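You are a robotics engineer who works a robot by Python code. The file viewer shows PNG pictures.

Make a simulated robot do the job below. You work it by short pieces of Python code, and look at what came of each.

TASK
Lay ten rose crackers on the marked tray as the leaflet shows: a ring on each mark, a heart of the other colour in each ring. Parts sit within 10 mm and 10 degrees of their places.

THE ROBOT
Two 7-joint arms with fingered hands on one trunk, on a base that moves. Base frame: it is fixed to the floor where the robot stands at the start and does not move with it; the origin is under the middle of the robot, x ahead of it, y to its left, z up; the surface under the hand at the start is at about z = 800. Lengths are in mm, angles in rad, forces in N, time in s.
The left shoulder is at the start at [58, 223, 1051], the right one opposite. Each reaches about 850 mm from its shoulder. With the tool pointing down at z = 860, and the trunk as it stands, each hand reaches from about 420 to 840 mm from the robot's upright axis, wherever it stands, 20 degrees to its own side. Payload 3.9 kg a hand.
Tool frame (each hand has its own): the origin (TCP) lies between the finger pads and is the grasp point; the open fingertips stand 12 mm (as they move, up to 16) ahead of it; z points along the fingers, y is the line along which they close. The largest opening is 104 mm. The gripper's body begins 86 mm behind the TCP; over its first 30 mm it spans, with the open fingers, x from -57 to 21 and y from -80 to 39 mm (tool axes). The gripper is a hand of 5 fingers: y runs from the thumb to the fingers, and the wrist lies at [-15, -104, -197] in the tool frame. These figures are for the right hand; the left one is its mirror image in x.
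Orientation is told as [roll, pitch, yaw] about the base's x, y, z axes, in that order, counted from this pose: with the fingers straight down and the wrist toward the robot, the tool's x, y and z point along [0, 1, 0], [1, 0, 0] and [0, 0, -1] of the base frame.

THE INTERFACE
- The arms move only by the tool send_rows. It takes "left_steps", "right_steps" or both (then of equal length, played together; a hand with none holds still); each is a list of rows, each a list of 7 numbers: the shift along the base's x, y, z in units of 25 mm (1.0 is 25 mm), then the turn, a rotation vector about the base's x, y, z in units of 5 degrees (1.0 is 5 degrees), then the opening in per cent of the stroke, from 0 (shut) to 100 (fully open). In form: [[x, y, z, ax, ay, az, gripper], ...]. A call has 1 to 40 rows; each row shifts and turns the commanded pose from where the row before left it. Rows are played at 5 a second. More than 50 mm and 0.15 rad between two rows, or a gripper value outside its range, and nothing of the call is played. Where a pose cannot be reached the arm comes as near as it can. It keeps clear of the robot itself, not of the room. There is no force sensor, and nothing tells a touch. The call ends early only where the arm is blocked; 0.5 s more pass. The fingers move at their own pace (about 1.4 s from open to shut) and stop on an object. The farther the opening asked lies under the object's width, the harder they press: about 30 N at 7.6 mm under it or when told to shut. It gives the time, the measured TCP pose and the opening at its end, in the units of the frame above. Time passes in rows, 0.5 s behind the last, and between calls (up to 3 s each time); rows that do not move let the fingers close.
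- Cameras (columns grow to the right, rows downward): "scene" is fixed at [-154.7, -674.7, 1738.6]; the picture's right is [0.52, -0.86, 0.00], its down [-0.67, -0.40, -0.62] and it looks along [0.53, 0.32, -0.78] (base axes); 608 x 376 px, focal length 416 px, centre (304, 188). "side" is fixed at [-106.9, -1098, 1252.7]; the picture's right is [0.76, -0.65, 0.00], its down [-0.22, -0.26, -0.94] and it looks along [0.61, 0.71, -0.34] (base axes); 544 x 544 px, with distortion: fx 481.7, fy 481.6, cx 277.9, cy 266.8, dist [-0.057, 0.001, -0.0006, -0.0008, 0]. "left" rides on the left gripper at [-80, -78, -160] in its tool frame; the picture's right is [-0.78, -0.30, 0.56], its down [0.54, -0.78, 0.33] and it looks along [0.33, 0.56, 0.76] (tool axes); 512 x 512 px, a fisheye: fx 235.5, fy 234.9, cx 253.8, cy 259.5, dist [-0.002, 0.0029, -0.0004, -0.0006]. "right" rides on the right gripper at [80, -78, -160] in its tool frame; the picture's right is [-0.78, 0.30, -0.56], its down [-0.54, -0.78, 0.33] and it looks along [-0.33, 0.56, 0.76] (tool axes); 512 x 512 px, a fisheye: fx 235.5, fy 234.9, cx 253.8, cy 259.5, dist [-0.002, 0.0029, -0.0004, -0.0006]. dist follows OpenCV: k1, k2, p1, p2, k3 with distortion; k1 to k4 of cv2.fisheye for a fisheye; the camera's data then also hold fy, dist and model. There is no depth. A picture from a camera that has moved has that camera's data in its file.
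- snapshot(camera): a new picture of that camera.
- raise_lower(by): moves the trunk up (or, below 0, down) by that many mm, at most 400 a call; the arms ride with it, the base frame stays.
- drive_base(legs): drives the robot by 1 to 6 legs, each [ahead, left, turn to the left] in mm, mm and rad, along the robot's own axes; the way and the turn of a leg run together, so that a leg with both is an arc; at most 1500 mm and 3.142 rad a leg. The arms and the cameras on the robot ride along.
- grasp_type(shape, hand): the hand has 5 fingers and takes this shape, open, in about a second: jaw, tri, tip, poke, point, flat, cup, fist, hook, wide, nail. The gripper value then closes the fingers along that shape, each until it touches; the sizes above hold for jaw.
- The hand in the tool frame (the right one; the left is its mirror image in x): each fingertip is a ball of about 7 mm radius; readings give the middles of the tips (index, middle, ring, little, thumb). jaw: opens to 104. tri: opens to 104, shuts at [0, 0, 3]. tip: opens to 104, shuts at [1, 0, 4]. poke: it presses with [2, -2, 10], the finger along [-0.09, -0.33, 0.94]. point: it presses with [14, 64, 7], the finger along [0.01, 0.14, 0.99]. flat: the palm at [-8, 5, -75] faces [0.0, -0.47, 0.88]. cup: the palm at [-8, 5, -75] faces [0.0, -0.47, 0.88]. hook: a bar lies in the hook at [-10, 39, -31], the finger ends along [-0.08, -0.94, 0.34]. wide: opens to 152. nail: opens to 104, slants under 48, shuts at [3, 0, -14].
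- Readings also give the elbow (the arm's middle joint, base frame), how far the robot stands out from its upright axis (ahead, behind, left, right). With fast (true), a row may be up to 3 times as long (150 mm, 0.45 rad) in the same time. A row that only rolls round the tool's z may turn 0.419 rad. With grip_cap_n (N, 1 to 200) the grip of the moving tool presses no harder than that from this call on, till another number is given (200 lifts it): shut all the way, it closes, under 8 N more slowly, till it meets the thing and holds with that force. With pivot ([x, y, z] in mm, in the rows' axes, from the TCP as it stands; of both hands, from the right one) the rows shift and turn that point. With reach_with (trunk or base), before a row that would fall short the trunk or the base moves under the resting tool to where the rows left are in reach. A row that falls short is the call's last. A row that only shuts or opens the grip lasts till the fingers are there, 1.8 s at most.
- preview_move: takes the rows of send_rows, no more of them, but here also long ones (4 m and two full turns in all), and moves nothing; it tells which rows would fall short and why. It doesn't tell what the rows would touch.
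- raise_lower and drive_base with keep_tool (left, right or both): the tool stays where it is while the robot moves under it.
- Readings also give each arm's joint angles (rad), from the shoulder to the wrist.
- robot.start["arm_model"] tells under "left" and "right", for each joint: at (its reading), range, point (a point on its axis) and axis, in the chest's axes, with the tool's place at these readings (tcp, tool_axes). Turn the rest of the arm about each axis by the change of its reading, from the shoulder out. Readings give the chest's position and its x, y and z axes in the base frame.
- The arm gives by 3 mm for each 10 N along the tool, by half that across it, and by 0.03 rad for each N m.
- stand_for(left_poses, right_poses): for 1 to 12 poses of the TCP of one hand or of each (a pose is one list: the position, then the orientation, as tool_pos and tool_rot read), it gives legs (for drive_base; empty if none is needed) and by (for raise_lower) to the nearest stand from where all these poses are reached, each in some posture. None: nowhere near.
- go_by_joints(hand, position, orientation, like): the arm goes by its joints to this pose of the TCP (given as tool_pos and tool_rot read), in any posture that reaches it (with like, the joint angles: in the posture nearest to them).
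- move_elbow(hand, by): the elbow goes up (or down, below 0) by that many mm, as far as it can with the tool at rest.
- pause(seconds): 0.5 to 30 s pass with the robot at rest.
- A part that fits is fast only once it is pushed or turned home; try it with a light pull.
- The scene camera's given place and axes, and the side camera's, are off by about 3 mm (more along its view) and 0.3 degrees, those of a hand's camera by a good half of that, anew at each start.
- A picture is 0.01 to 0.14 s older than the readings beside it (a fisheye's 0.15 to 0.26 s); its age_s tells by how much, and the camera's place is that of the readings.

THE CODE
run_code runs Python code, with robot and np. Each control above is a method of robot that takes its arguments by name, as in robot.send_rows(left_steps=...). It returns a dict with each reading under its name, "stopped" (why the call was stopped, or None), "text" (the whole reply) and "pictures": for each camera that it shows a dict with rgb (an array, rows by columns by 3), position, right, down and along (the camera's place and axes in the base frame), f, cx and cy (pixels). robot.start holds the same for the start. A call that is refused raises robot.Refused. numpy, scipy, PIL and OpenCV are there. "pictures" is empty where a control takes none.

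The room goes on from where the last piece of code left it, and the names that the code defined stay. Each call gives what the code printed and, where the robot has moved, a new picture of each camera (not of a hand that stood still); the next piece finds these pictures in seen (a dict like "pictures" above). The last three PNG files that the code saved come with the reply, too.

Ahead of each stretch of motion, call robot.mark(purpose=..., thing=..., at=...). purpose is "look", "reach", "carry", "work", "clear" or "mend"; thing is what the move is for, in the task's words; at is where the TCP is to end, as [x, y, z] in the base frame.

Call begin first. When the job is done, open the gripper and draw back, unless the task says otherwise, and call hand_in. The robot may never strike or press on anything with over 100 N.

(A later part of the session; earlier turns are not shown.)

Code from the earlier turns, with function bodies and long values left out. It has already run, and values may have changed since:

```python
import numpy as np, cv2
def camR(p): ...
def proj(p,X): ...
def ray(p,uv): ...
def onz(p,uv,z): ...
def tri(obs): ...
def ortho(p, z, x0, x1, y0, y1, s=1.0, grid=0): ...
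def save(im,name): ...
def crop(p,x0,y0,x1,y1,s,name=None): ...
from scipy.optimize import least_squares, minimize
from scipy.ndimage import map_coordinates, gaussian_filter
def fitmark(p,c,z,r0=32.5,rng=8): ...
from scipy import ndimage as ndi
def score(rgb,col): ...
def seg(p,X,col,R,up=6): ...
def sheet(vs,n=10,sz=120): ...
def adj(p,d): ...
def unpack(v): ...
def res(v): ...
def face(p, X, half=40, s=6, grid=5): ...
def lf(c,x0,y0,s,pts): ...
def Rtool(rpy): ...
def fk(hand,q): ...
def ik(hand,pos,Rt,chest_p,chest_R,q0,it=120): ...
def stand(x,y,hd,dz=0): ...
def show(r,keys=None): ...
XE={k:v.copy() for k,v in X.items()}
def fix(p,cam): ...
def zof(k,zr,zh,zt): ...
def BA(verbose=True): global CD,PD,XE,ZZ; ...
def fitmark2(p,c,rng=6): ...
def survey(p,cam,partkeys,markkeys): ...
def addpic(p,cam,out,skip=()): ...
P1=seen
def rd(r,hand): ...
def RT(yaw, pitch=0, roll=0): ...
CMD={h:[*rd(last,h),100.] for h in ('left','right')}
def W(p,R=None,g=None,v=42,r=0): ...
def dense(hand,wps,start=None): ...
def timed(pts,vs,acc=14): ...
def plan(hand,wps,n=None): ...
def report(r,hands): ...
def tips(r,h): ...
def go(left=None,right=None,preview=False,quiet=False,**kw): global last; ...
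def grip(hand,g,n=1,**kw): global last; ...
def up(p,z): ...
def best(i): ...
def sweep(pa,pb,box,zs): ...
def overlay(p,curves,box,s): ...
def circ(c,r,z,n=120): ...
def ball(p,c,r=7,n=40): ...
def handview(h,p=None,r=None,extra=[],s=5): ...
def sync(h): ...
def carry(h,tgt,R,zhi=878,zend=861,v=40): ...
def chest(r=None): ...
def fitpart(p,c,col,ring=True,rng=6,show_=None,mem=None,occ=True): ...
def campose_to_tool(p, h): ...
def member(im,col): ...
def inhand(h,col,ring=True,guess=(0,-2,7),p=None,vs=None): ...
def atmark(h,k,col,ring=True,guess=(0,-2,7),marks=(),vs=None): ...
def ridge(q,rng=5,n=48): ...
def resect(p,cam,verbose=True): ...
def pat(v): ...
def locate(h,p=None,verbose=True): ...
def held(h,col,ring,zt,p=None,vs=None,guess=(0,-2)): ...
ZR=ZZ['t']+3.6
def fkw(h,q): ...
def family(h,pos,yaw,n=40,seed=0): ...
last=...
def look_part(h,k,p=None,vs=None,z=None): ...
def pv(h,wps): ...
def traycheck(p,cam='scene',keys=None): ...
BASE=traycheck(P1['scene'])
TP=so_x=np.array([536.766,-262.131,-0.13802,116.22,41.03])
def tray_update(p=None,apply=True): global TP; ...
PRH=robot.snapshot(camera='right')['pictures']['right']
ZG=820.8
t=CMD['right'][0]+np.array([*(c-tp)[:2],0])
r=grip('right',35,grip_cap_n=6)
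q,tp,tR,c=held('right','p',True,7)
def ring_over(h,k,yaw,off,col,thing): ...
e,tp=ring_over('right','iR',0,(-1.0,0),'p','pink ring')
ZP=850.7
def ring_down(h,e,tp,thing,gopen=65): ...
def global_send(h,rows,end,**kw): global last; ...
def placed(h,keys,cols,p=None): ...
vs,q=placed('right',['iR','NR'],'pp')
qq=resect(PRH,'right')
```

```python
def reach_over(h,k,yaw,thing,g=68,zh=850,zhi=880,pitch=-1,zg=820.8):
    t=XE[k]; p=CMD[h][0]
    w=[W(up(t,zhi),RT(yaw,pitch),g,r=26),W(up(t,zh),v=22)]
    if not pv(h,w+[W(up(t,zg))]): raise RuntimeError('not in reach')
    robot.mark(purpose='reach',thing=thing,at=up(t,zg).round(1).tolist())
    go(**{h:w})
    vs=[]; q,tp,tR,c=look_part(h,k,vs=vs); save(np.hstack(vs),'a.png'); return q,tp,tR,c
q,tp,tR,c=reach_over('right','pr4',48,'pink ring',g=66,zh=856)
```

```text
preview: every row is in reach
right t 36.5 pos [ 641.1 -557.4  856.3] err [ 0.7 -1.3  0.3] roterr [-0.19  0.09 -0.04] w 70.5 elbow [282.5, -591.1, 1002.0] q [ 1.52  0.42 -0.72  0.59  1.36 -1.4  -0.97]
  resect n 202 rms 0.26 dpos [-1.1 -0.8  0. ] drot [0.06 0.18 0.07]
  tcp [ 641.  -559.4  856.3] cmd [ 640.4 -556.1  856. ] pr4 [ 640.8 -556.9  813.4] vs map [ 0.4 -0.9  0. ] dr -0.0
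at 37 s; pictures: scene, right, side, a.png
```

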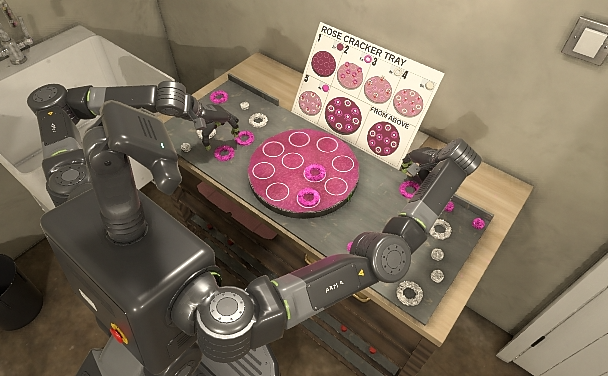

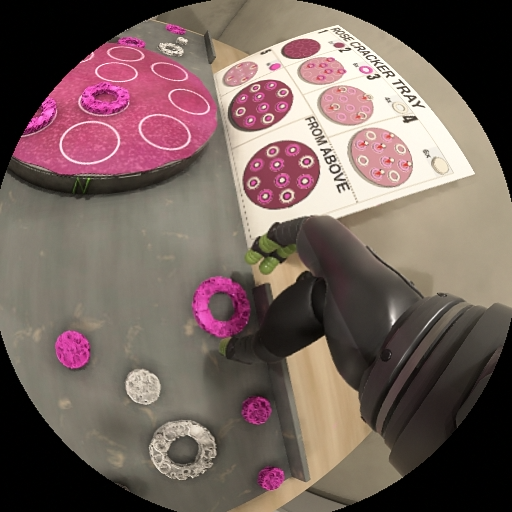

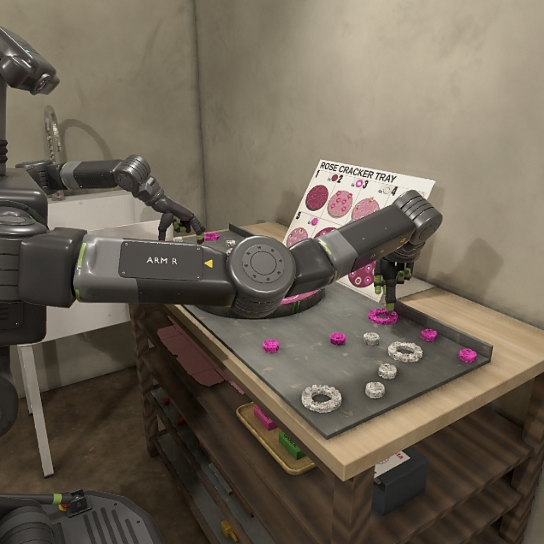

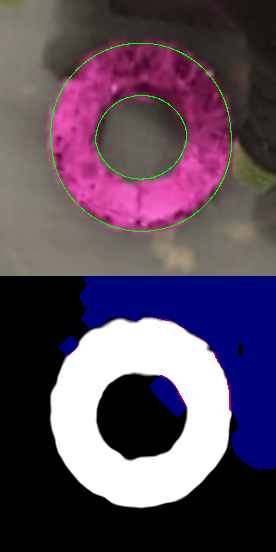

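```python
def ring_grasp(h,tp,c,col,wt=0.6):
    rp=np.array(last[h+'_tool_pos']); cur=wt*tp+(1-wt)*rp
    zc=0.4*tp[2]+0.3*rp[2]+0.3*CMD[h][0][2]
    t=CMD[h][0]+np.array([*(c-cur)[:2],ZG+0.2-zc])
    go(**{h:[W(t+[0,0,14],v=22,r=5),W(t,v=7)]})
    r=grip(h,35,grip_cap_n=6); print(r[h+'_fingertips'])
    vs=[]; q,tp,tR,c=held(h,col,True,7,vs=vs); save(np.hstack(vs),'a.png'); return tR.inv().apply(c-tp)
off=ring_grasp('right',tp,c,'p')
```

```text
right t 37.8 pos [ 639.9 -554.9  821.1] err [-0.3 -0.5  0.3] roterr [-0.19  0.09 -0.04] w 70.6 elbow [281.9, -589.3, 984.0] q [ 1.46  0.41 -0.72  0.59  1.35 -1.35 -1.  ]
right t 39.2 pos [ 641.  -554.8  821.9] err [ 0.8 -0.4  1.1] roterr [-0.19  0.09 -0.04] w 51.1 elbow [281.9, -589.3, 984.0] q [ 1.46  0.41 -0.72  0.59  1.35 -1.35 -1.  ]
[[8.6, 32.0, 4.8], [-8.4, 29.6, 4.1], [-25.0, -7.2, -59.5], [-36.8, -8.0, -64.8], [-0.5, -36.1, 2.5]]
  resect n 174 rms 0.23 dpos [-0.3 -2.9 -0.1] drot [ 0.09  0.13 -0.02]
  tcp [ 640.6 -556.9  821.1] cmd [ 640.2 -554.4  820.8] in hand [ 1.  -1.4  7. ] dr -0.2
at 39 s; pictures: scene, right, side, a.png
```

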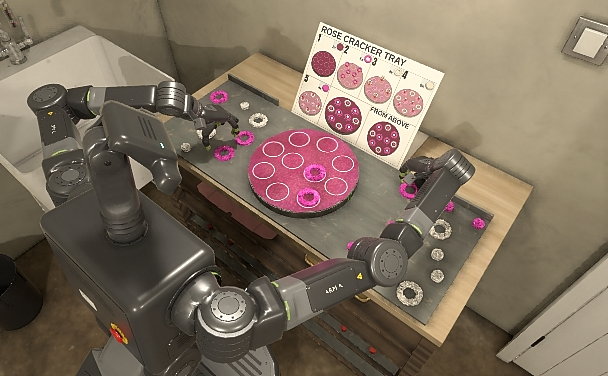

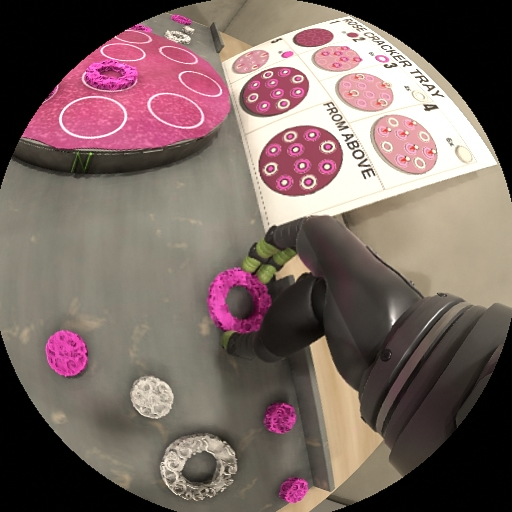

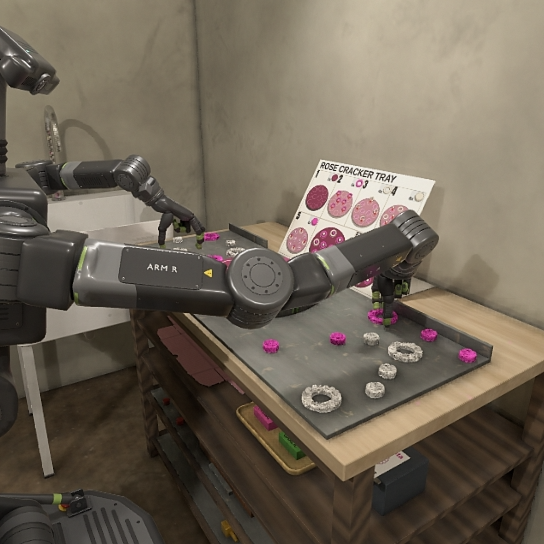

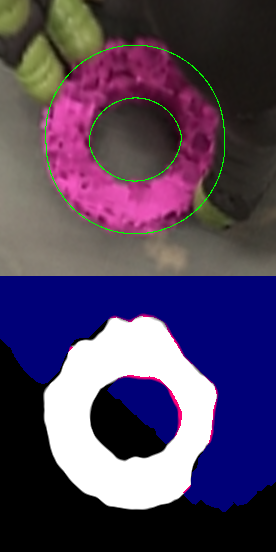

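```python
e,tp=ring_over('right','FR',10,off[:2],'p','pink ring')
assert np.linalg.norm(e)<6 and 46<last['right_gripper_width']<57
ring_down('right',e,tp,'pink ring')
vs,q=placed('right',['FR','iR'],'pp'); save(np.hstack(vs),'b.png'); tray_update()
```

```text
preview: every row is in reach
right t 42.0 pos [ 612.8 -353.   860.2] err [-0.1  0.5  0.2] roterr [0.03 0.15 0.03] w 50.3 elbow [284.4, -562.7, 953.6] q [ 1.37  0.34 -0.96  1.41  0.78 -1.39  0.52]
[[8.6, 32.0, 4.8], [-8.4, 29.6, 4.1], [-25.1, -5.4, -65.3], [-36.8, -6.1, -71.3], [-0.5, -36.1, 2.5]]
  resect n 278 rms 0.20 dpos [ 0.  -0.1  2.1] drot [ 0.08  0.05 -0.  ]
  tcp [ 613.5 -353.3  861.9] cmd [ 612.9 -353.5  860. ] in hand [ 1.1 -2.4  7. ] dr 0.8
  to go [ 0.3 -0.1]
right t 42.7 pos [ 611.2 -353.   850.6] err [-2.   0.6  1.1] roterr [0.04 0.09 0.14] w 50.4 elbow [282.2, -563.0, 944.4] q [ 1.36  0.34 -0.96  1.41  0.78 -1.37  0.52]
right t 44.9 pos [ 612.9 -353.3  878.4] err [-0.3  0.3 -1.6] roterr [0.03 0.15 0.03] w 69.2 elbow [287.4, -561.3, 962.5] q [ 1.4   0.33 -0.94  1.4   0.8  -1.42  0.51]
  resect n 290 rms 0.20 dpos [-0.1 -0.8 -0.9] drot [ 0.04  0.05 -0.06]
  ring on FR off [ 2.1 -0.7] dr 0.9
  ring on iR off [ 1.  -0.5] dr -0.0
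  tray moved [-0.1  0.1] -0.02 deg marks 7
at 45 s; pictures: scene, right, side, a.png, b.png
```

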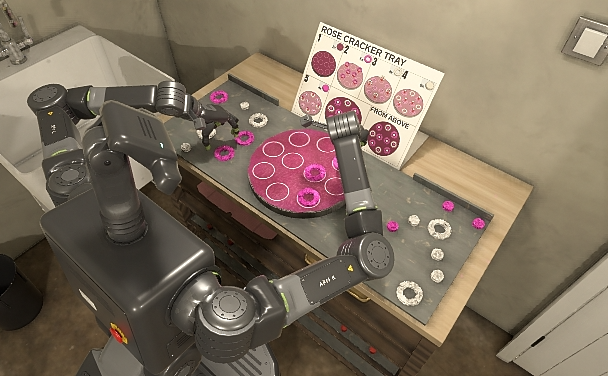

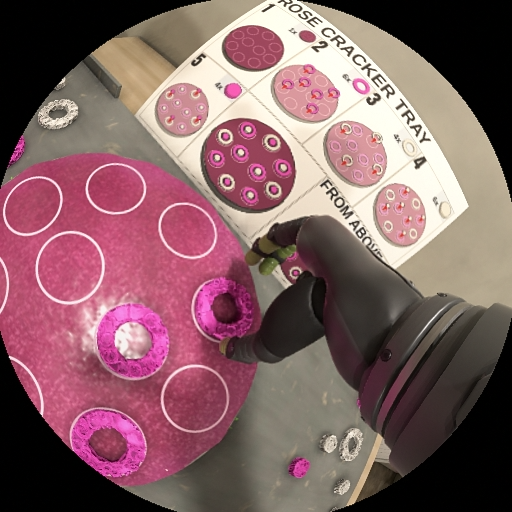

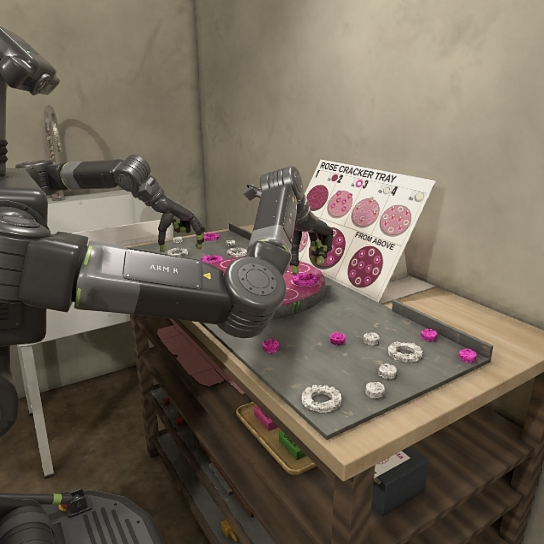

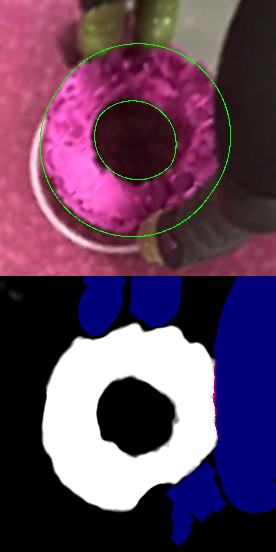

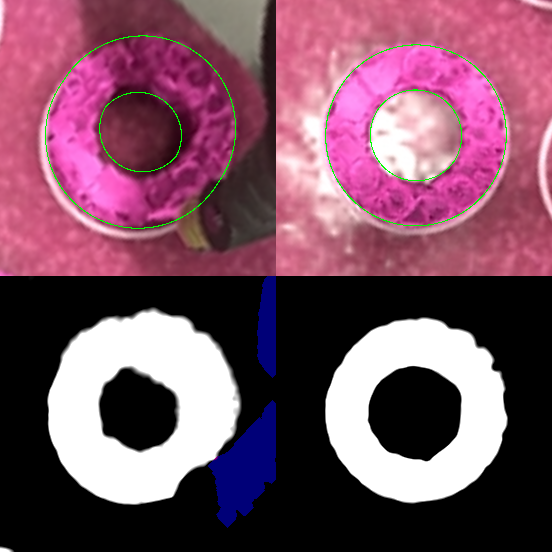

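```python
q,tp,tR,c=reach_over('right','wr3',-15,'white ring',g=68,zh=862)
vs=[]; q,tp,tR,c=look_part('left','pr3',vs=vs); save(np.hstack(vs),'b.png')
robot.mark(purpose='reach',thing='pink ring',at=up(c,ZG).round(1).tolist())
def ring_grasp(h,tp,c,col,wt=0.7,R=None,g=None):
    rp=np.array(last[h+'_tool_pos']); cur=wt*tp+(1-wt)*rp
    zc=0.5*tp[2]+0.3*rp[2]+0.2*CMD[h][0][2]
    t=CMD[h][0]+np.array([*(c-cur)[:2],ZG+0.2-zc])
    go(**{h:[W(t+[0,0,14],R,g,v=22,r=5),W(t,v=7)]})
    r=grip(h,35,grip_cap_n=6); print(r[h+'_fingertips'])
    vs=[]; q,tp,tR,c=held(h,col,True,7,vs=vs); save(np.hstack(vs),'c.png'); return tR.inv().apply(c-tp)
off=ring_grasp('left',tp,c,'p',R=RT(-20,-1),g=67)
```

```text
preview: every row is in reach
right t 47.7 pos [ 553.7 -671.6  863.8] err [-1.7  0.8  1.8] roterr [ 0.23 -0.03 -0.06] w 72.1 elbow [164.3, -702.3, 962.3] q [ 1.24  0.9  -0.75  1.45  0.91 -1.33  0.46]
few mark points 0
  tcp [ 554.8 -670.8  862.3] cmd [ 555.4 -672.4  862. ] wr3 [ 555.1 -670.8  813.4] vs map [-0.2  1.6  0. ] dr -0.4
  resect n 247 rms 0.27 dpos [0.3 0.4 2. ] drot [ 0.06 -0.17  0.03]
  tcp [484.3  -7.7 867.7] cmd [485.2  -9.7 865. ] pr3 [483.  -11.  813.4] vs map [0.4 1.1 0. ] dr -0.4
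left t 49.8 pos [481.7 -12.  820.8] err [-2.3  1.2  1.4] roterr [-0.2   0.28  0.17] w 67.6 elbow [227.8, 296.3, 1024.1] q [ 1.51  1.26 -1.42  2.21  0.98 -1.08  0.87]
left t 50.9 pos [482.5 -11.4 820.3] err [-1.5  1.8  0.9] roterr [-0.2   0.28  0.17] w 53.2 elbow [227.8, 296.3, 1024.1] q [ 1.51  1.26 -1.42  2.21  0.98 -1.08  0.87]
[[-9.2, 34.2, 4.1], [9.2, 34.4, 2.3], [25.2, -7.7, -60.2], [36.0, -8.0, -64.9], [0.5, -33.4, 2.7]]
  resect n 194 rms 0.24 dpos [0.2 0.1 2.1] drot [ 0.05 -0.14 -0.02]
  tcp [481.4 -11.  821.9] cmd [484.  -13.2 819.4] in hand [0.8 2.7 7.1] dr -0.2
at 51 s; pictures: scene, right, left, side, a.png, b.png, c.png
```

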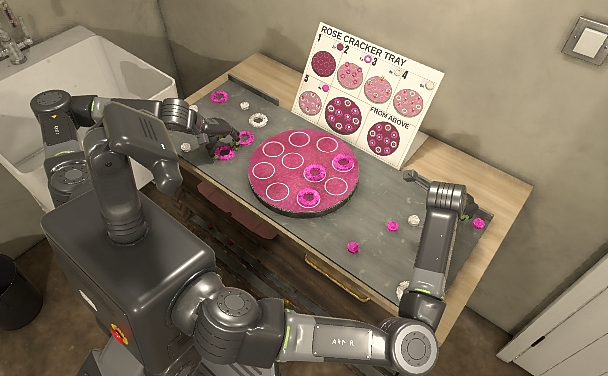

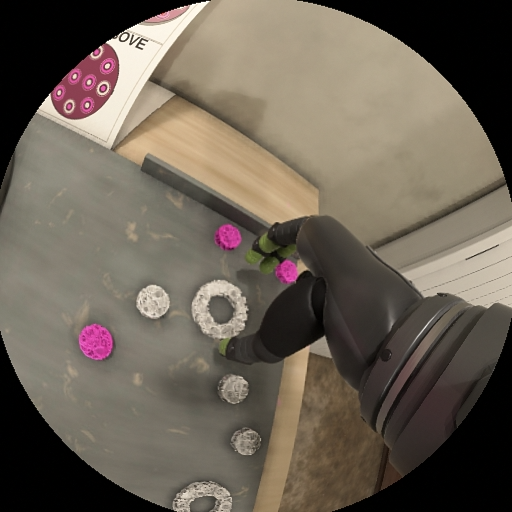

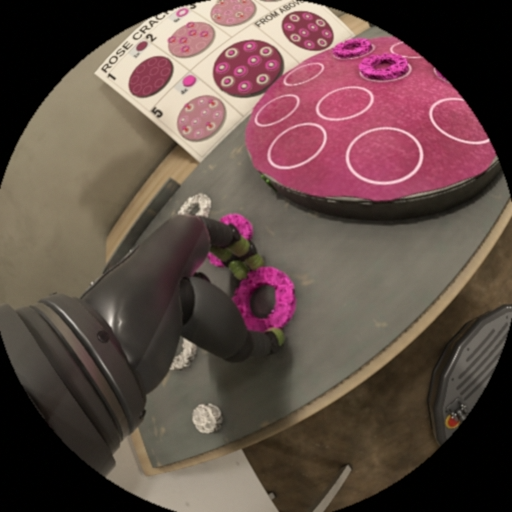

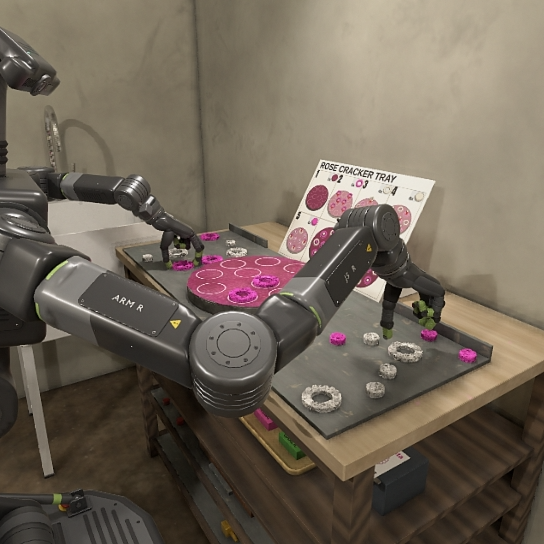

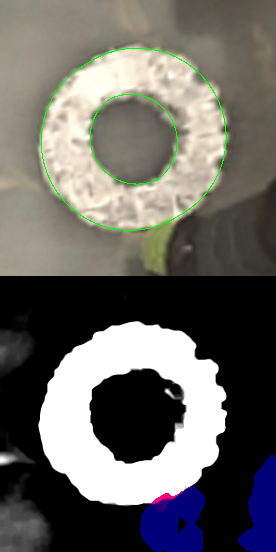

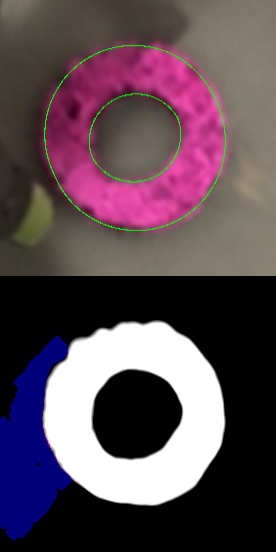

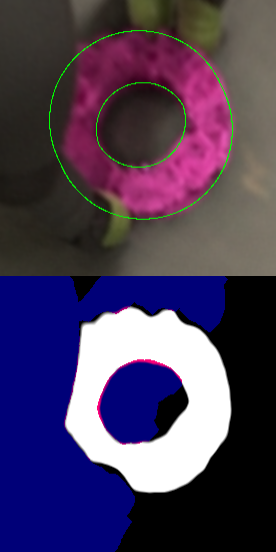

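```python
CMD['left'][0]=CMD['left'][0]+[-1.4,1.8,1.4]
e,tp=ring_over('left','NL',-20,(0.5,1.5),'p','pink ring')
assert np.linalg.norm(e)<6 and 46<last['left_gripper_width']<57
ring_down('left',e,tp,'pink ring')
vs,q=placed('left',['NL','iR','NR'],'ppp'); save(np.hstack(vs),'b.png'); tray_update()
```

```text
preview: every row is in reach
left t 53.7 pos [ 467.6 -166.6  860.8] err [-0.8  1.6  0.8] roterr [-0.2   0.28  0.17] w 53.0 elbow [344.3, 187.2, 1026.7] q [ 1.63  0.76 -1.42  2.18  0.93 -1.43  1.22]
[[-9.0, 33.1, 2.7], [9.2, 34.4, 2.3], [25.8, -5.0, -64.9], [37.1, -4.9, -70.3], [0.5, -34.7, 2.5]]
  resect n 236 rms 0.24 dpos [-0.1 -0.5  1.5] drot [ 0.14 -0.09  0.07]
  tcp [ 466.2 -168.   862.4] cmd [ 468.4 -168.2  860. ] in hand [0.4 1.6 7. ] dr 0.9
  to go [ 2.1 -0. ]
left t 54.6 pos [ 469.4 -168.5  850.2] err [-1.1 -0.3  1.3] roterr [-0.2   0.28  0.17] w 53.0 elbow [344.2, 186.6, 1020.9] q [ 1.61  0.76 -1.44  2.17  0.9  -1.42  1.22]
left t 56.6 pos [ 468.3 -167.3  880. ] err [-2.2  0.9  0. ] roterr [-0.2   0.28  0.17] w 66.8 elbow [346.2, 185.4, 1033.3] q [ 1.66  0.75 -1.39  2.17  0.98 -1.46  1.2 ]
  resect n 248 rms 0.25 dpos [-0.4  0.2 -1.6] drot [ 0.07 -0.13  0.02]
  ring on NL off [3.4 0.9] dr 0.7
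  ring on iR off [ 2.7 -1.2] dr 0.8
  ring on NR off [ 1.9 -1. ] dr 0.7
  tray moved [-0.1 -0.1] 0.02 deg marks 7
at 57 s; pictures: scene, left, side, a.png, b.png
```

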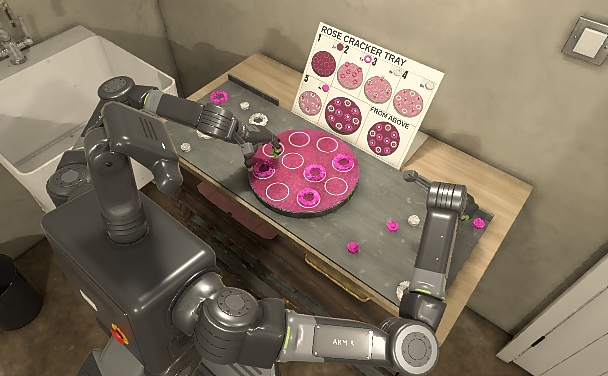

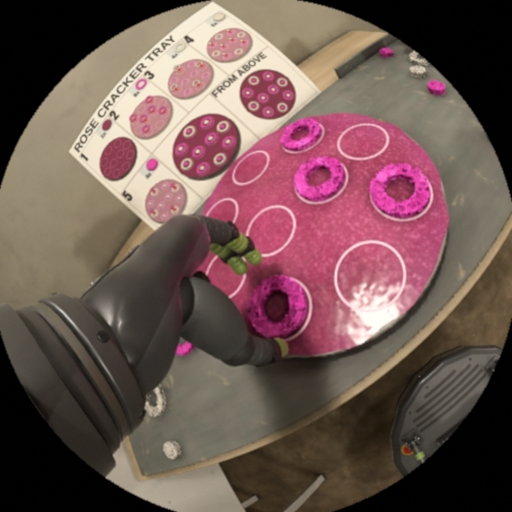

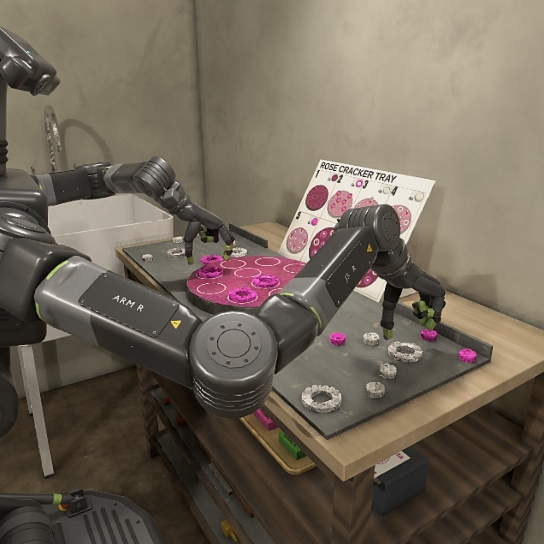

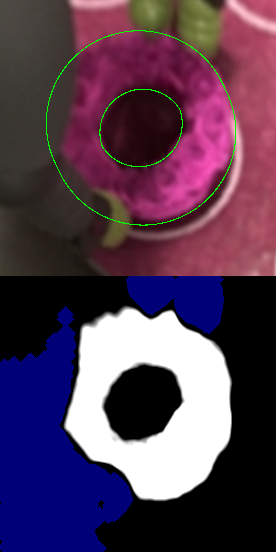

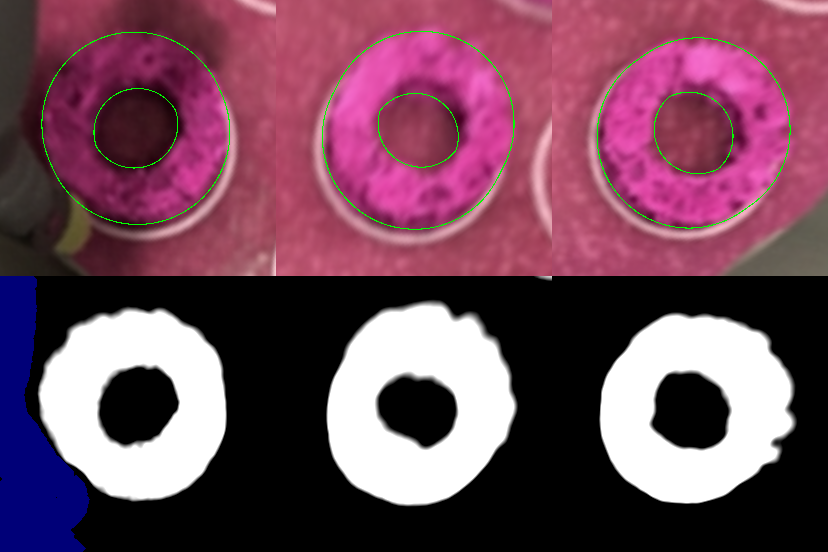

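```python
ZR=842.6
CMD['left'][0]=CMD['left'][0]+[-1.4,0.5,1.0]
def ring_job(h,k,ypick,mark,yplace,g=68,zh=850):
    col=k[0]; thing={'p':'pink ring','w':'white ring'}[col]
    q,tp,tR,c=reach_over(h,k,ypick,thing,g=g,zh=zh)
    assert np.linalg.norm((c-XE[k])[:2])<5 and np.linalg.norm((c-tp)[:2])<6
    ring_rest(h,k,tp,c,mark,yplace)
def ring_rest(h,k,tp,c,mark,yplace):
    col=k[0]; thing={'p':'pink ring','w':'white ring'}[col]
    off=ring_grasp(h,tp,c,col)
    assert 46<last[h+'_gripper_width']<58 and np.linalg.norm(off[:2])<6
    e,tp=ring_over(h,mark,yplace,off[:2],col,thing)
    assert np.linalg.norm(e)<6 and 46<last[h+'_gripper_width']<58
    ring_down(h,e,tp,thing)
    vs,q=placed(h,[mark],col); save(np.hstack(vs),'b.png'); tray_update()
ring_job('left','pr2',-24,'iL',-20)
```

```text
preview: every row is in reach
left t 59.5 pos [568.5 -24.7 850.1] err [0.6 1.5 0.1] roterr [-0.    0.28  0.16] w 69.0 elbow [280.3, 264.6, 1026.3] q [ 1.58  1.06 -1.38  1.86  1.16 -1.08  0.6 ]
  resect n 191 rms 0.20 dpos [1.2 0.9 0.4] drot [ 0.09 -0.15 -0.02]
  tcp [567.9 -25.6 850.3] cmd [567.9 -26.2 850. ] pr2 [568.5 -25.5 813.4] vs map [0.5 0.7 0. ] dr -0.2
left t 60.7 pos [569.3 -27.1 819.9] err [ 1.  -0.7 -0.9] roterr [-0.    0.28  0.16] w 68.9 elbow [281.1, 265.3, 1018.5] q [ 1.52  1.06 -1.39  1.85  1.1  -1.02  0.61]
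left t 61.7 pos [568.3 -25.7 820.5] err [ 0.   0.7 -0.3] roterr [0.12 0.54 0.11] w 52.6 elbow [278.1, 262.7, 1015.4] q [ 1.52  1.06 -1.39  1.85  1.11 -1.02  0.61]
[[-8.9, 31.3, 4.2], [8.7, 31.7, 2.8], [25.5, -6.5, -57.6], [35.5, -8.6, -63.3], [-0.1, -36.0, 2.9]]
  resect n 167 rms 0.16 dpos [1.4 0.4 1. ] drot [ 0.05 -0.23  0.05]
  tcp [568.7 -26.3 821.9] cmd [568.3 -26.4 820.8] in hand [ 0.4 -0.9  7. ] dr -0.3
  preview: every row is in reach
left t 64.7 pos [ 547.2 -219.5  859.3] err [ 0.5  1.  -0.7] roterr [-0.08  0.12 -0.17] w 50.2 elbow [374.4, 127.2, 1028.5] q [ 1.64  0.55 -1.44  1.8   0.94 -1.33  1.07]
[[-8.7, 30.7, 4.1], [9.4, 32.7, 3.6], [25.5, -5.9, -65.4], [37.2, -6.3, -70.4], [0.0, -34.8, 3.6]]
  resect n 259 rms 0.21 dpos [ 0.9 -0.8  0.9] drot [ 0.22 -0.05  0.06]
  tcp [ 546.6 -221.3  859.8] cmd [ 546.7 -220.5  860. ] in hand [ 0.5 -0.3  7. ] dr 0.9
  to go [-0.5  0.9]
left t 65.4 pos [ 547.9 -219.5  850.1] err [ 1.7  0.1 -1. ] roterr [-0.04  0.23  0.29] w 50.5 elbow [374.3, 126.2, 1023.4] q [ 1.62  0.55 -1.44  1.8   0.92 -1.33  1.08]
left t 67.4 pos [ 546.7 -218.8  878.5] err [ 0.5  0.8 -1.5] roterr [-0.04  0.23  0.23] w 68.8 elbow [371.8, 122.5, 1035.4] q [ 1.67  0.55 -1.41  1.8   0.97 -1.37  1.06]
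  resect n 265 rms 0.18 dpos [ 2.  -0.1 -2.7] drot [ 0.13 -0.1   0.01]
  ring on iL off [2.3 1.1] dr 0.8
  tray moved [-0.2  0. ] 0.05 deg marks 5
at 67 s; pictures: scene, left, side, c.png, a.png, b.png
```

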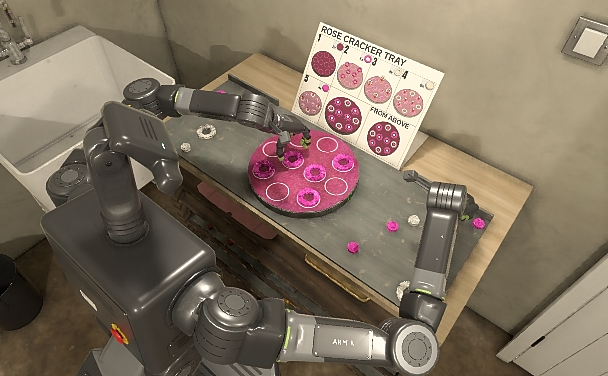

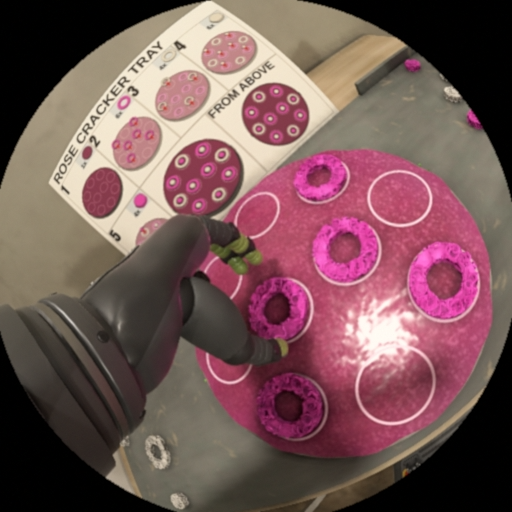

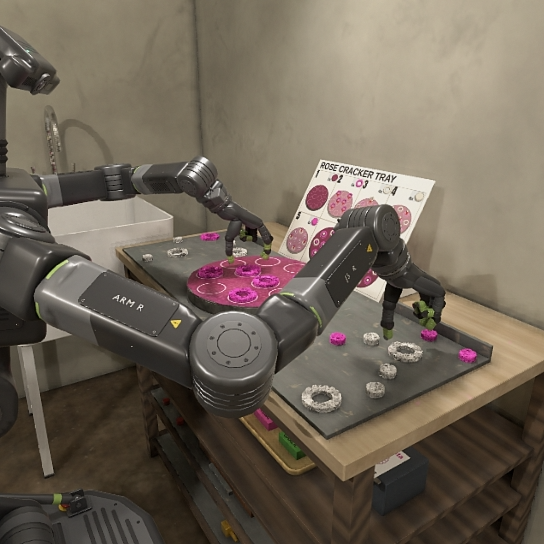

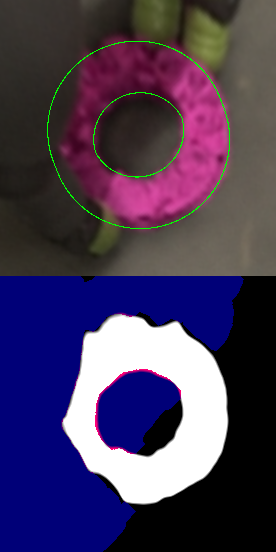

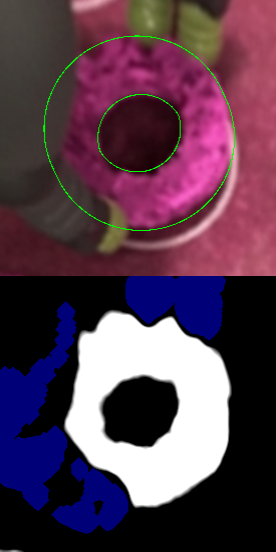

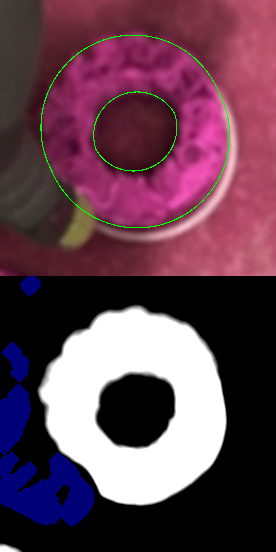

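```python
ring_job('left','pr1',-10,'FL',-18)
```

```text
preview: every row is in reach
left t 71.3 pos [689.3 169.4 849.2] err [ 0.9 -0.6 -0.8] roterr [0.01 0.08 0.32] w 70.9 elbow [284.3, 257.0, 1024.4] q [ 1.58  1.04 -1.31  1.15  1.39 -0.99  0.09]
few mark points 0
  tcp [689.7 170.8 848.7] cmd [688.4 170.  850. ] pr1 [688.4 170.8 813.4] vs map [0.  0.8 0. ] dr -0.1
left t 72.6 pos [687.2 171.4 820.9] err [-0.  1. -1.] roterr [0.01 0.08 0.32] w 70.9 elbow [286.7, 257.7, 1014.6] q [ 1.52  1.04 -1.31  1.16  1.39 -0.93  0.09]
left t 74.0 pos [687.4 171.4 820.9] err [ 0.2  1.  -1. ] roterr [-0.08  0.21  0.32] w 51.6 elbow [284.1, 258.1, 1013.3] q [ 1.52  1.04 -1.31  1.15  1.39 -0.93  0.09]
[[-8.3, 32.4, 4.0], [9.2, 32.6, 3.8], [25.3, -6.9, -60.9], [36.2, -8.3, -65.7], [0.6, -35.1, 2.4]]
few mark points 0
  tcp [686.6 170.9 820.7] cmd [687.2 170.4 821.9] in hand [0.3 1.2 7.1] dr -0.2
  preview: every row is in reach
left t 77.9 pos [ 634.  -188.8  858.3] err [ 2.3  0.9 -1.7] roterr [-0.28 -0.12  0.18] w 51.3 elbow [375.2, 120.7, 1028.0] q [ 1.64  0.53 -1.41  1.49  1.   -1.2   0.85]
[[-8.3, 32.4, 4.0], [9.2, 32.6, 3.8], [25.4, -4.6, -65.3], [37.4, -5.8, -70.4], [0.6, -35.1, 2.4]]
  resect n 203 rms 0.14 dpos [ 0.8 -3.5  1.5] drot [ 0.16 -0.04 -0.09]
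  tcp [ 632.7 -190.8  859.5] cmd [ 631.7 -189.7  860. ] in hand [-0.6  0.5  7.1] dr 0.7
  to go [-0.3  1.8]
left t 78.7 pos [ 632.8 -187.4  851.5] err [ 1.4  0.5 -0.2] roterr [-0.28 -0.12  0.18] w 51.3 elbow [376.8, 119.1, 1024.6] q [ 1.63  0.54 -1.42  1.5   0.98 -1.19  0.85]
left t 80.7 pos [ 634.1 -188.2  879.6] err [ 2.7 -0.3 -0.4] roterr [-0.28 -0.12  0.18] w 67.9 elbow [377.6, 120.8, 1039.0] q [ 1.68  0.53 -1.41  1.49  1.03 -1.23  0.84]
  resect n 212 rms 0.16 dpos [ 1.2 -0.6 -3.7] drot [ 0.15  0.02 -0.07]
  ring on FL off [2.1 3.1] dr 1.0
  tray moved [-0. -0.] -0.03 deg marks 6
at 81 s; pictures: scene, left, side, c.png, a.png, b.png
```

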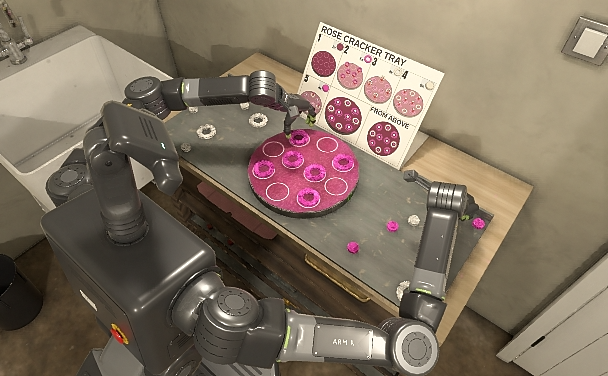

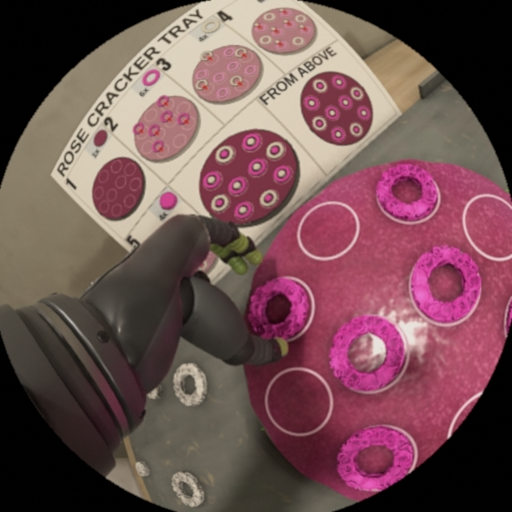

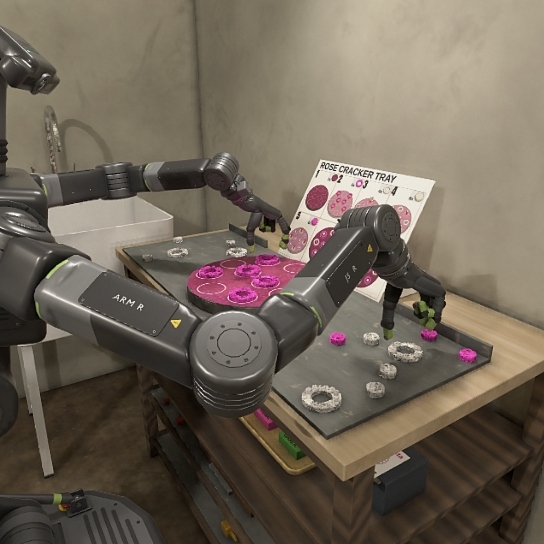

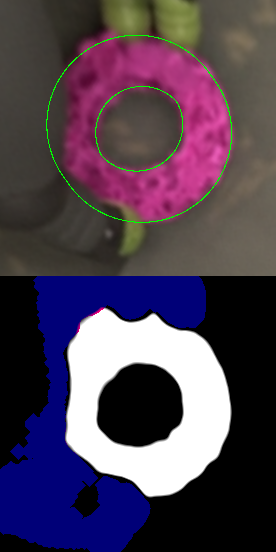

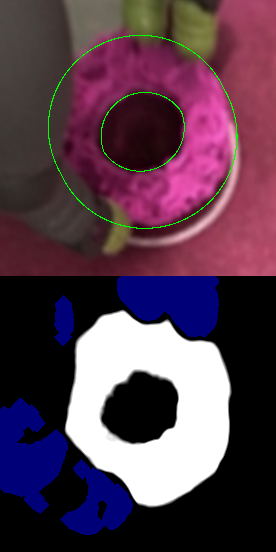

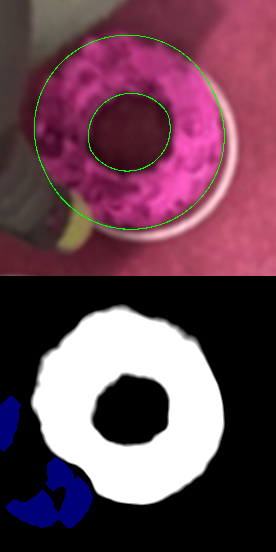

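```python
def fitpart(p,c,col,ring=True,rng=6,show_=None,mem=None,occ=True):
    Ro,Ri,hh=(30.,15.3,2.5) if ring else (14.4,0,4.5)
    s=3; H=int(Ro+16); box=(c[0]-H,c[0]+H,c[1]-H,c[1]+H)
    im=ortho(p,c[2],*box,s); m=(mem or member)(im,col)
    f=gaussian_filter(im.astype(float),(1,1,0)); red=(f[...,0]-f[...,1])/(f[...,0]+8)
    overtray=np.mean(red[[0,-1]]>0.3)+np.mean(red[:,[0,-1]]>0.3)>0.6
    lim=(125 if col=='p' else 92) if overtray else 66
    dark=(f.max(-1)<lim)&(red<0.27); green=(f[...,1]>f[...,2]*1.45)&(f[...,1]>0.8*f[...,0])
    wgt=1-ndi.binary_dilation(ndi.binary_opening(dark|green,iterations=4),iterations=6)*1.0*occ
    n=im.shape[0]; xs=box[1]-np.arange(n)/s; ys=box[3]-np.arange(im.shape[1])/s; Yg,Xg=np.meshgrid(ys,xs)
    a=c-np.asarray(p['position']); sh=a[:2]/abs(a[2])*hh; L=np.linalg.norm(sh); u=sh/L
    def model(x,y,dr=0):
        dr=np.clip(dr,-1.5,1.5); dx=Xg-x; dy=Yg-y; al=dx*u[0]+dy*u[1]; ac=-dx*u[1]+dy*u[0]
        o=np.clip((Ro+dr-np.hypot(np.maximum(abs(al)-L,0),ac))/1.5+.5,0,1)
        if ring: o=o*np.clip((np.hypot(abs(al)+L,ac)-Ri+dr)/1.5+.5,0,1)
        return o
    cost=lambda v:np.sum(wgt*(model(*v)-m)**2)
    b=min((cost([c[0]+dx,c[1]+dy]),dx,dy) for dx in np.arange(-rng,rng+1,3) for dy in np.arange(-rng,rng+1,3))
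    x0=np.array([c[0]+b[1],c[1]+b[2],0]); so=minimize(cost,x0,method='Nelder-Mead',options=dict(xatol=0.05,fatol=0.1,initial_simplex=x0+np.vstack([np.zeros(3),np.eye(3)])))
    o=model(*so.x); vis=im.copy(); vis[(o>0.38)&(o<0.62)]=(0,255,0)
    mv=np.dstack([m*255,m*255*wgt,m*255*wgt+(1-wgt)*120]).astype(np.uint8)
    if show_ is not None: show_.append(np.vstack([cv2.resize(vis,(276,276)),cv2.resize(mv,(276,276))]))
    return np.array([so.x[0],so.x[1],c[2]]),float(np.clip(so.x[2],-1.5,1.5))
vs,q=placed('left',['FL','iL','NL','iR','FR'],'ppppp',seen['left'])
q,tp,tR,c=reach_over('left','wr1',-18,'white ring',g=68)
assert np.linalg.norm((c-XE['wr1'])[:2])<5
off=ring_grasp('left',tp,c,'w')
assert 46<last['left_gripper_width']<58
e,tp=ring_over('left','F',-20,np.clip(off[:2],-2,2),'w','white ring')
```

```text
resect n 212 rms 0.17 dpos [ 1.2 -0.6 -3.7] drot [ 0.15  0.01 -0.07]
  ring on FL off [2.  3.1] dr 1.1
  ring on iL off [2.4 1.1] dr -0.0
  ring on NL off [2.8 0.9] dr 0.6
  ring on iR off [ 0.8 -0.8] dr 0.1
  ring on FR off [ 1.9 -0.7] dr 0.8
  preview: every row is in reach
left t 83.5 pos [660.9 -17.8 848.7] err [ 1.2 -1.8 -1.3] roterr [0.1  0.3  0.18] w 70.0 elbow [324.1, 219.5, 1024.8] q [ 1.61  0.87 -1.39  1.47  1.19 -1.04  0.48]
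  resect n 79 rms 0.18 dpos [1.1 1.7 1.8] drot [ 0.2  -0.03 -0.07]
  tcp [662.3 -15.8 849.4] cmd [659.7 -16.  850. ] wr1 [660.3 -16.5 813.4] vs map [ 0.6 -0.5  0. ] dr 0.3
left t 84.7 pos [660.3 -14.7 820.1] err [ 2.2  1.4 -1.6] roterr [0.1  0.3  0.18] w 70.2 elbow [320.3, 217.2, 1014.4] q [ 1.56  0.88 -1.4   1.47  1.16 -1.    0.5 ]
left t 86.1 pos [660.4 -14.8 820.2] err [ 2.3  1.3 -1.5] roterr [0.02 0.26 0.12] w 51.7 elbow [320.3, 217.2, 1014.4] q [ 1.56  0.88 -1.4   1.47  1.16 -1.    0.5 ]
[[-9.3, 31.7, 4.5], [8.3, 32.2, 3.6], [24.9, -7.1, -61.1], [36.5, -7.7, -66.8], [0.0, -36.4, 2.6]]
  resect n 72 rms 0.14 dpos [-0.5  0.4  2.6] drot [ 0.05 -0.07 -0.08]
  tcp [660.1 -15.8 821.9] cmd [658.1 -16.1 821.7] in hand [-1.4  1.3  7. ] dr -0.2
  preview: every row is in reach
left t 89.1 pos [ 657.8 -277.2  859.1] err [ 2.7 -3.2 -0.9] roterr [0.01 0.02 0.18] w 51.7 elbow [393.5, 27.5, 1031.7] q [ 1.68  0.25 -1.44  1.18  1.02 -1.16  0.79]
[[-9.3, 31.7, 4.5], [8.3, 32.2, 3.6], [25.5, -3.5, -65.4], [36.6, -5.3, -70.9], [0.0, -36.4, 2.6]]
  resect n 178 rms 0.16 dpos [1.2 0.8 1.2] drot [ 0.39  0.01 -0.1 ]
  tcp [ 657.5 -277.3  860.8] cmd [ 655.1 -274.   860. ] in hand [-1.3  1.   7. ] dr -0.4
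  to go [-2.2  3.1]
at 89 s; pictures: scene, left, side, c.png, a.png
```

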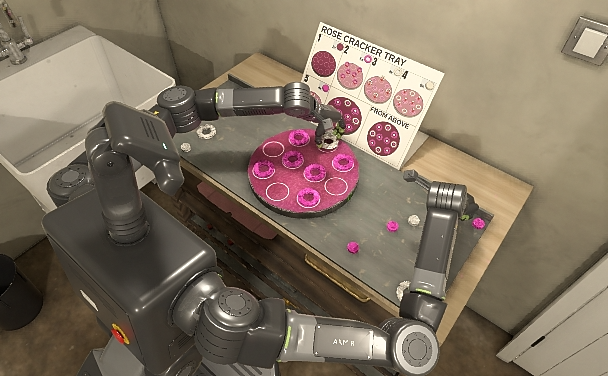

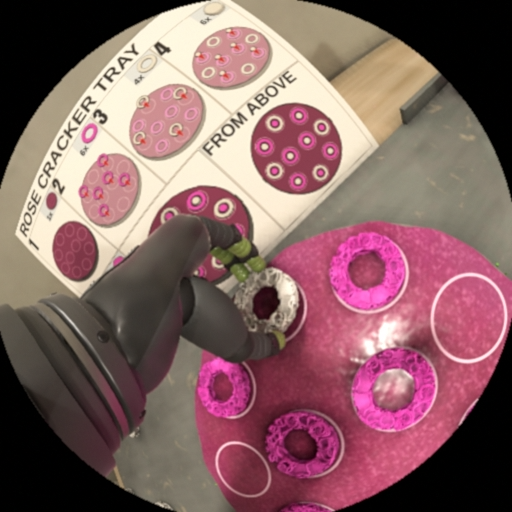

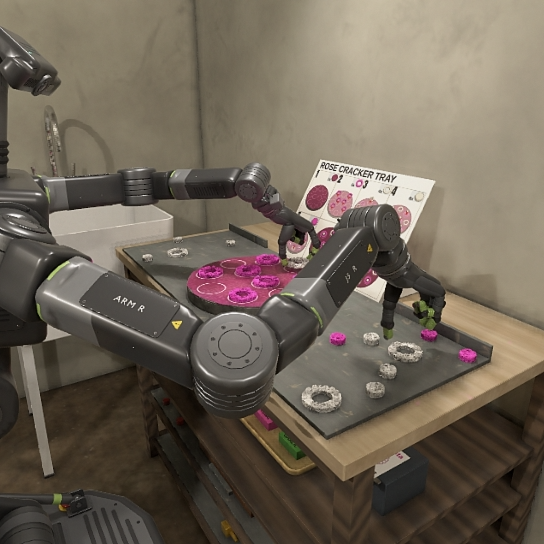

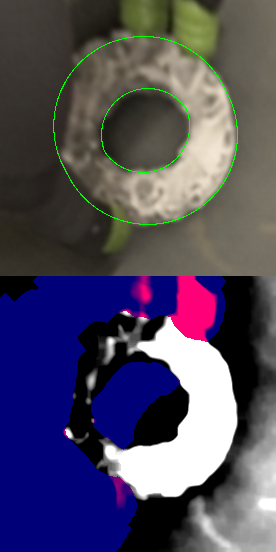

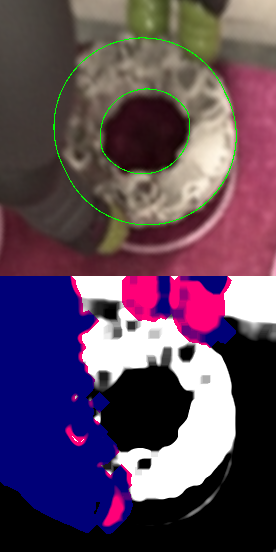

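```python
_rd=ring_down
def ring_down(h,e,tp,thing,gopen=65):
    _rd(h,e-CMD[h][1].apply([0,1.3,0])[:2],tp,thing,gopen)
ring_down('left',e,tp,'white ring')
vs,q=placed('left',['F'],'w'); save(np.hstack(vs),'d.png'); tray_update()
ring_job('left','wr2',-12,'L',-4)
```

```text
left t 90.0 pos [ 653.  -270.9  849.9] err [ 1.3 -0.4 -0.7] roterr [-0.12  0.01  0.06] w 51.5 elbow [393.4, 35.9, 1028.6] q [ 1.66  0.28 -1.44  1.22  1.   -1.15  0.81]
left t 92.8 pos [ 653.7 -269.8  879.8] err [ 2.   0.7 -0.2] roterr [-0.12  0.01  0.06] w 66.6 elbow [393.3, 35.4, 1039.2] q [ 1.7   0.28 -1.41  1.22  1.03 -1.2   0.79]
  resect n 179 rms 0.23 dpos [ 2.4 -2.3  2. ] drot [ 0.23 -0.09 -0.09]
  ring on F off [-0.4  2.3] dr -0.3
  tray moved [-0.1 -0. ] -0.02 deg marks 5
  preview: every row is in reach
left t 96.6 pos [532.6  98.4 850.8] err [2.  2.1 0.8] roterr [-0.25 -0.1  -0.04] w 69.4 elbow [187.1, 318.3, 1042.3] q [ 1.53  1.4  -1.35  1.97  1.19 -1.02  0.6 ]
  resect n 58 rms 0.06 dpos [ 0.3 -0.3  1.8] drot [-0.07 -0.09 -0.08]
  tcp [532.1  98.9 851.5] cmd [530.6  96.3 850. ] wr2 [530.7  97.8 813.4] vs map [0.1 1.5 0. ] dr -0.6
left t 97.8 pos [531.8  95.4 821.2] err [2.7 0.1 1.2] roterr [-0.25 -0.1  -0.04] w 69.2 elbow [185.4, 317.4, 1034.0] q [ 1.47  1.4  -1.38  1.97  1.12 -0.95  0.64]
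left t 99.2 pos [531.5  95.3 821.4] err [ 2.4 -0.   1.4] roterr [-0.15  0.12 -0.09] w 52.1 elbow [187.0, 318.9, 1033.7] q [ 1.47  1.39 -1.38  1.97  1.13 -0.96  0.64]
[[-8.0, 30.7, 4.2], [9.5, 32.1, 3.7], [25.8, -6.6, -60.6], [36.0, -8.5, -65.9], [0.4, -37.6, 3.1]]
  resect n 40 rms 0.07 dpos [0.4 0.8 0.7] drot [-0.11 -0.05 -0.15]
  tcp [530.6  96.3 822.1] cmd [529.1  95.3 820. ] in hand [ 0.7 -0.2  7. ] dr -0.3
  preview: every row is in reach
left t 102.6 pos [ 559.1 -145.4  859.2] err [ 3.   0.6 -0.8] roterr [-0.04  0.2  -0.18] w 51.8 elbow [355.6, 165.5, 1029.0] q [ 1.64  0.69 -1.43  1.87  0.89 -1.45  1.26]
[[-8.0, 30.7, 4.2], [7.8, 32.7, 3.8], [24.7, -4.6, -65.2], [36.8, -5.3, -71.4], [0.6, -36.4, 3.5]]
  resect n 182 rms 0.20 dpos [ 2.5 -2.1  1. ] drot [ 0.15 -0.29  0.02]
  tcp [ 557.6 -147.4  858.8] cmd [ 556.1 -146.   860. ] in hand [ 1.2 -1.   7. ] dr -0.4
  to go [-0.9  0.9]
left t 103.4 pos [ 557.  -143.3  848.9] err [ 3.   1.7 -2.8] roterr [-0.04  0.2  -0.18] w 51.9 elbow [356.3, 164.5, 1024.2] q [ 1.62  0.69 -1.44  1.88  0.88 -1.44  1.26]
left t 105.5 pos [ 555.9 -145.1  879.1] err [ 1.9 -0.1 -0.9] roterr [-0.04  0.2  -0.18] w 68.2 elbow [359.7, 167.3, 1037.5] q [ 1.69  0.69 -1.42  1.88  0.94 -1.48  1.25]
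  resect n 187 rms 0.20 dpos [ 0.3 -1.1  0.4] drot [ 0.02 -0.16  0.01]
  ring on L off [0.3 2.3] dr -0.0
  tray moved [-0.2 -0. ] 0.03 deg marks 3
at 106 s; pictures: scene, left, side, c.png, a.png, b.png
```

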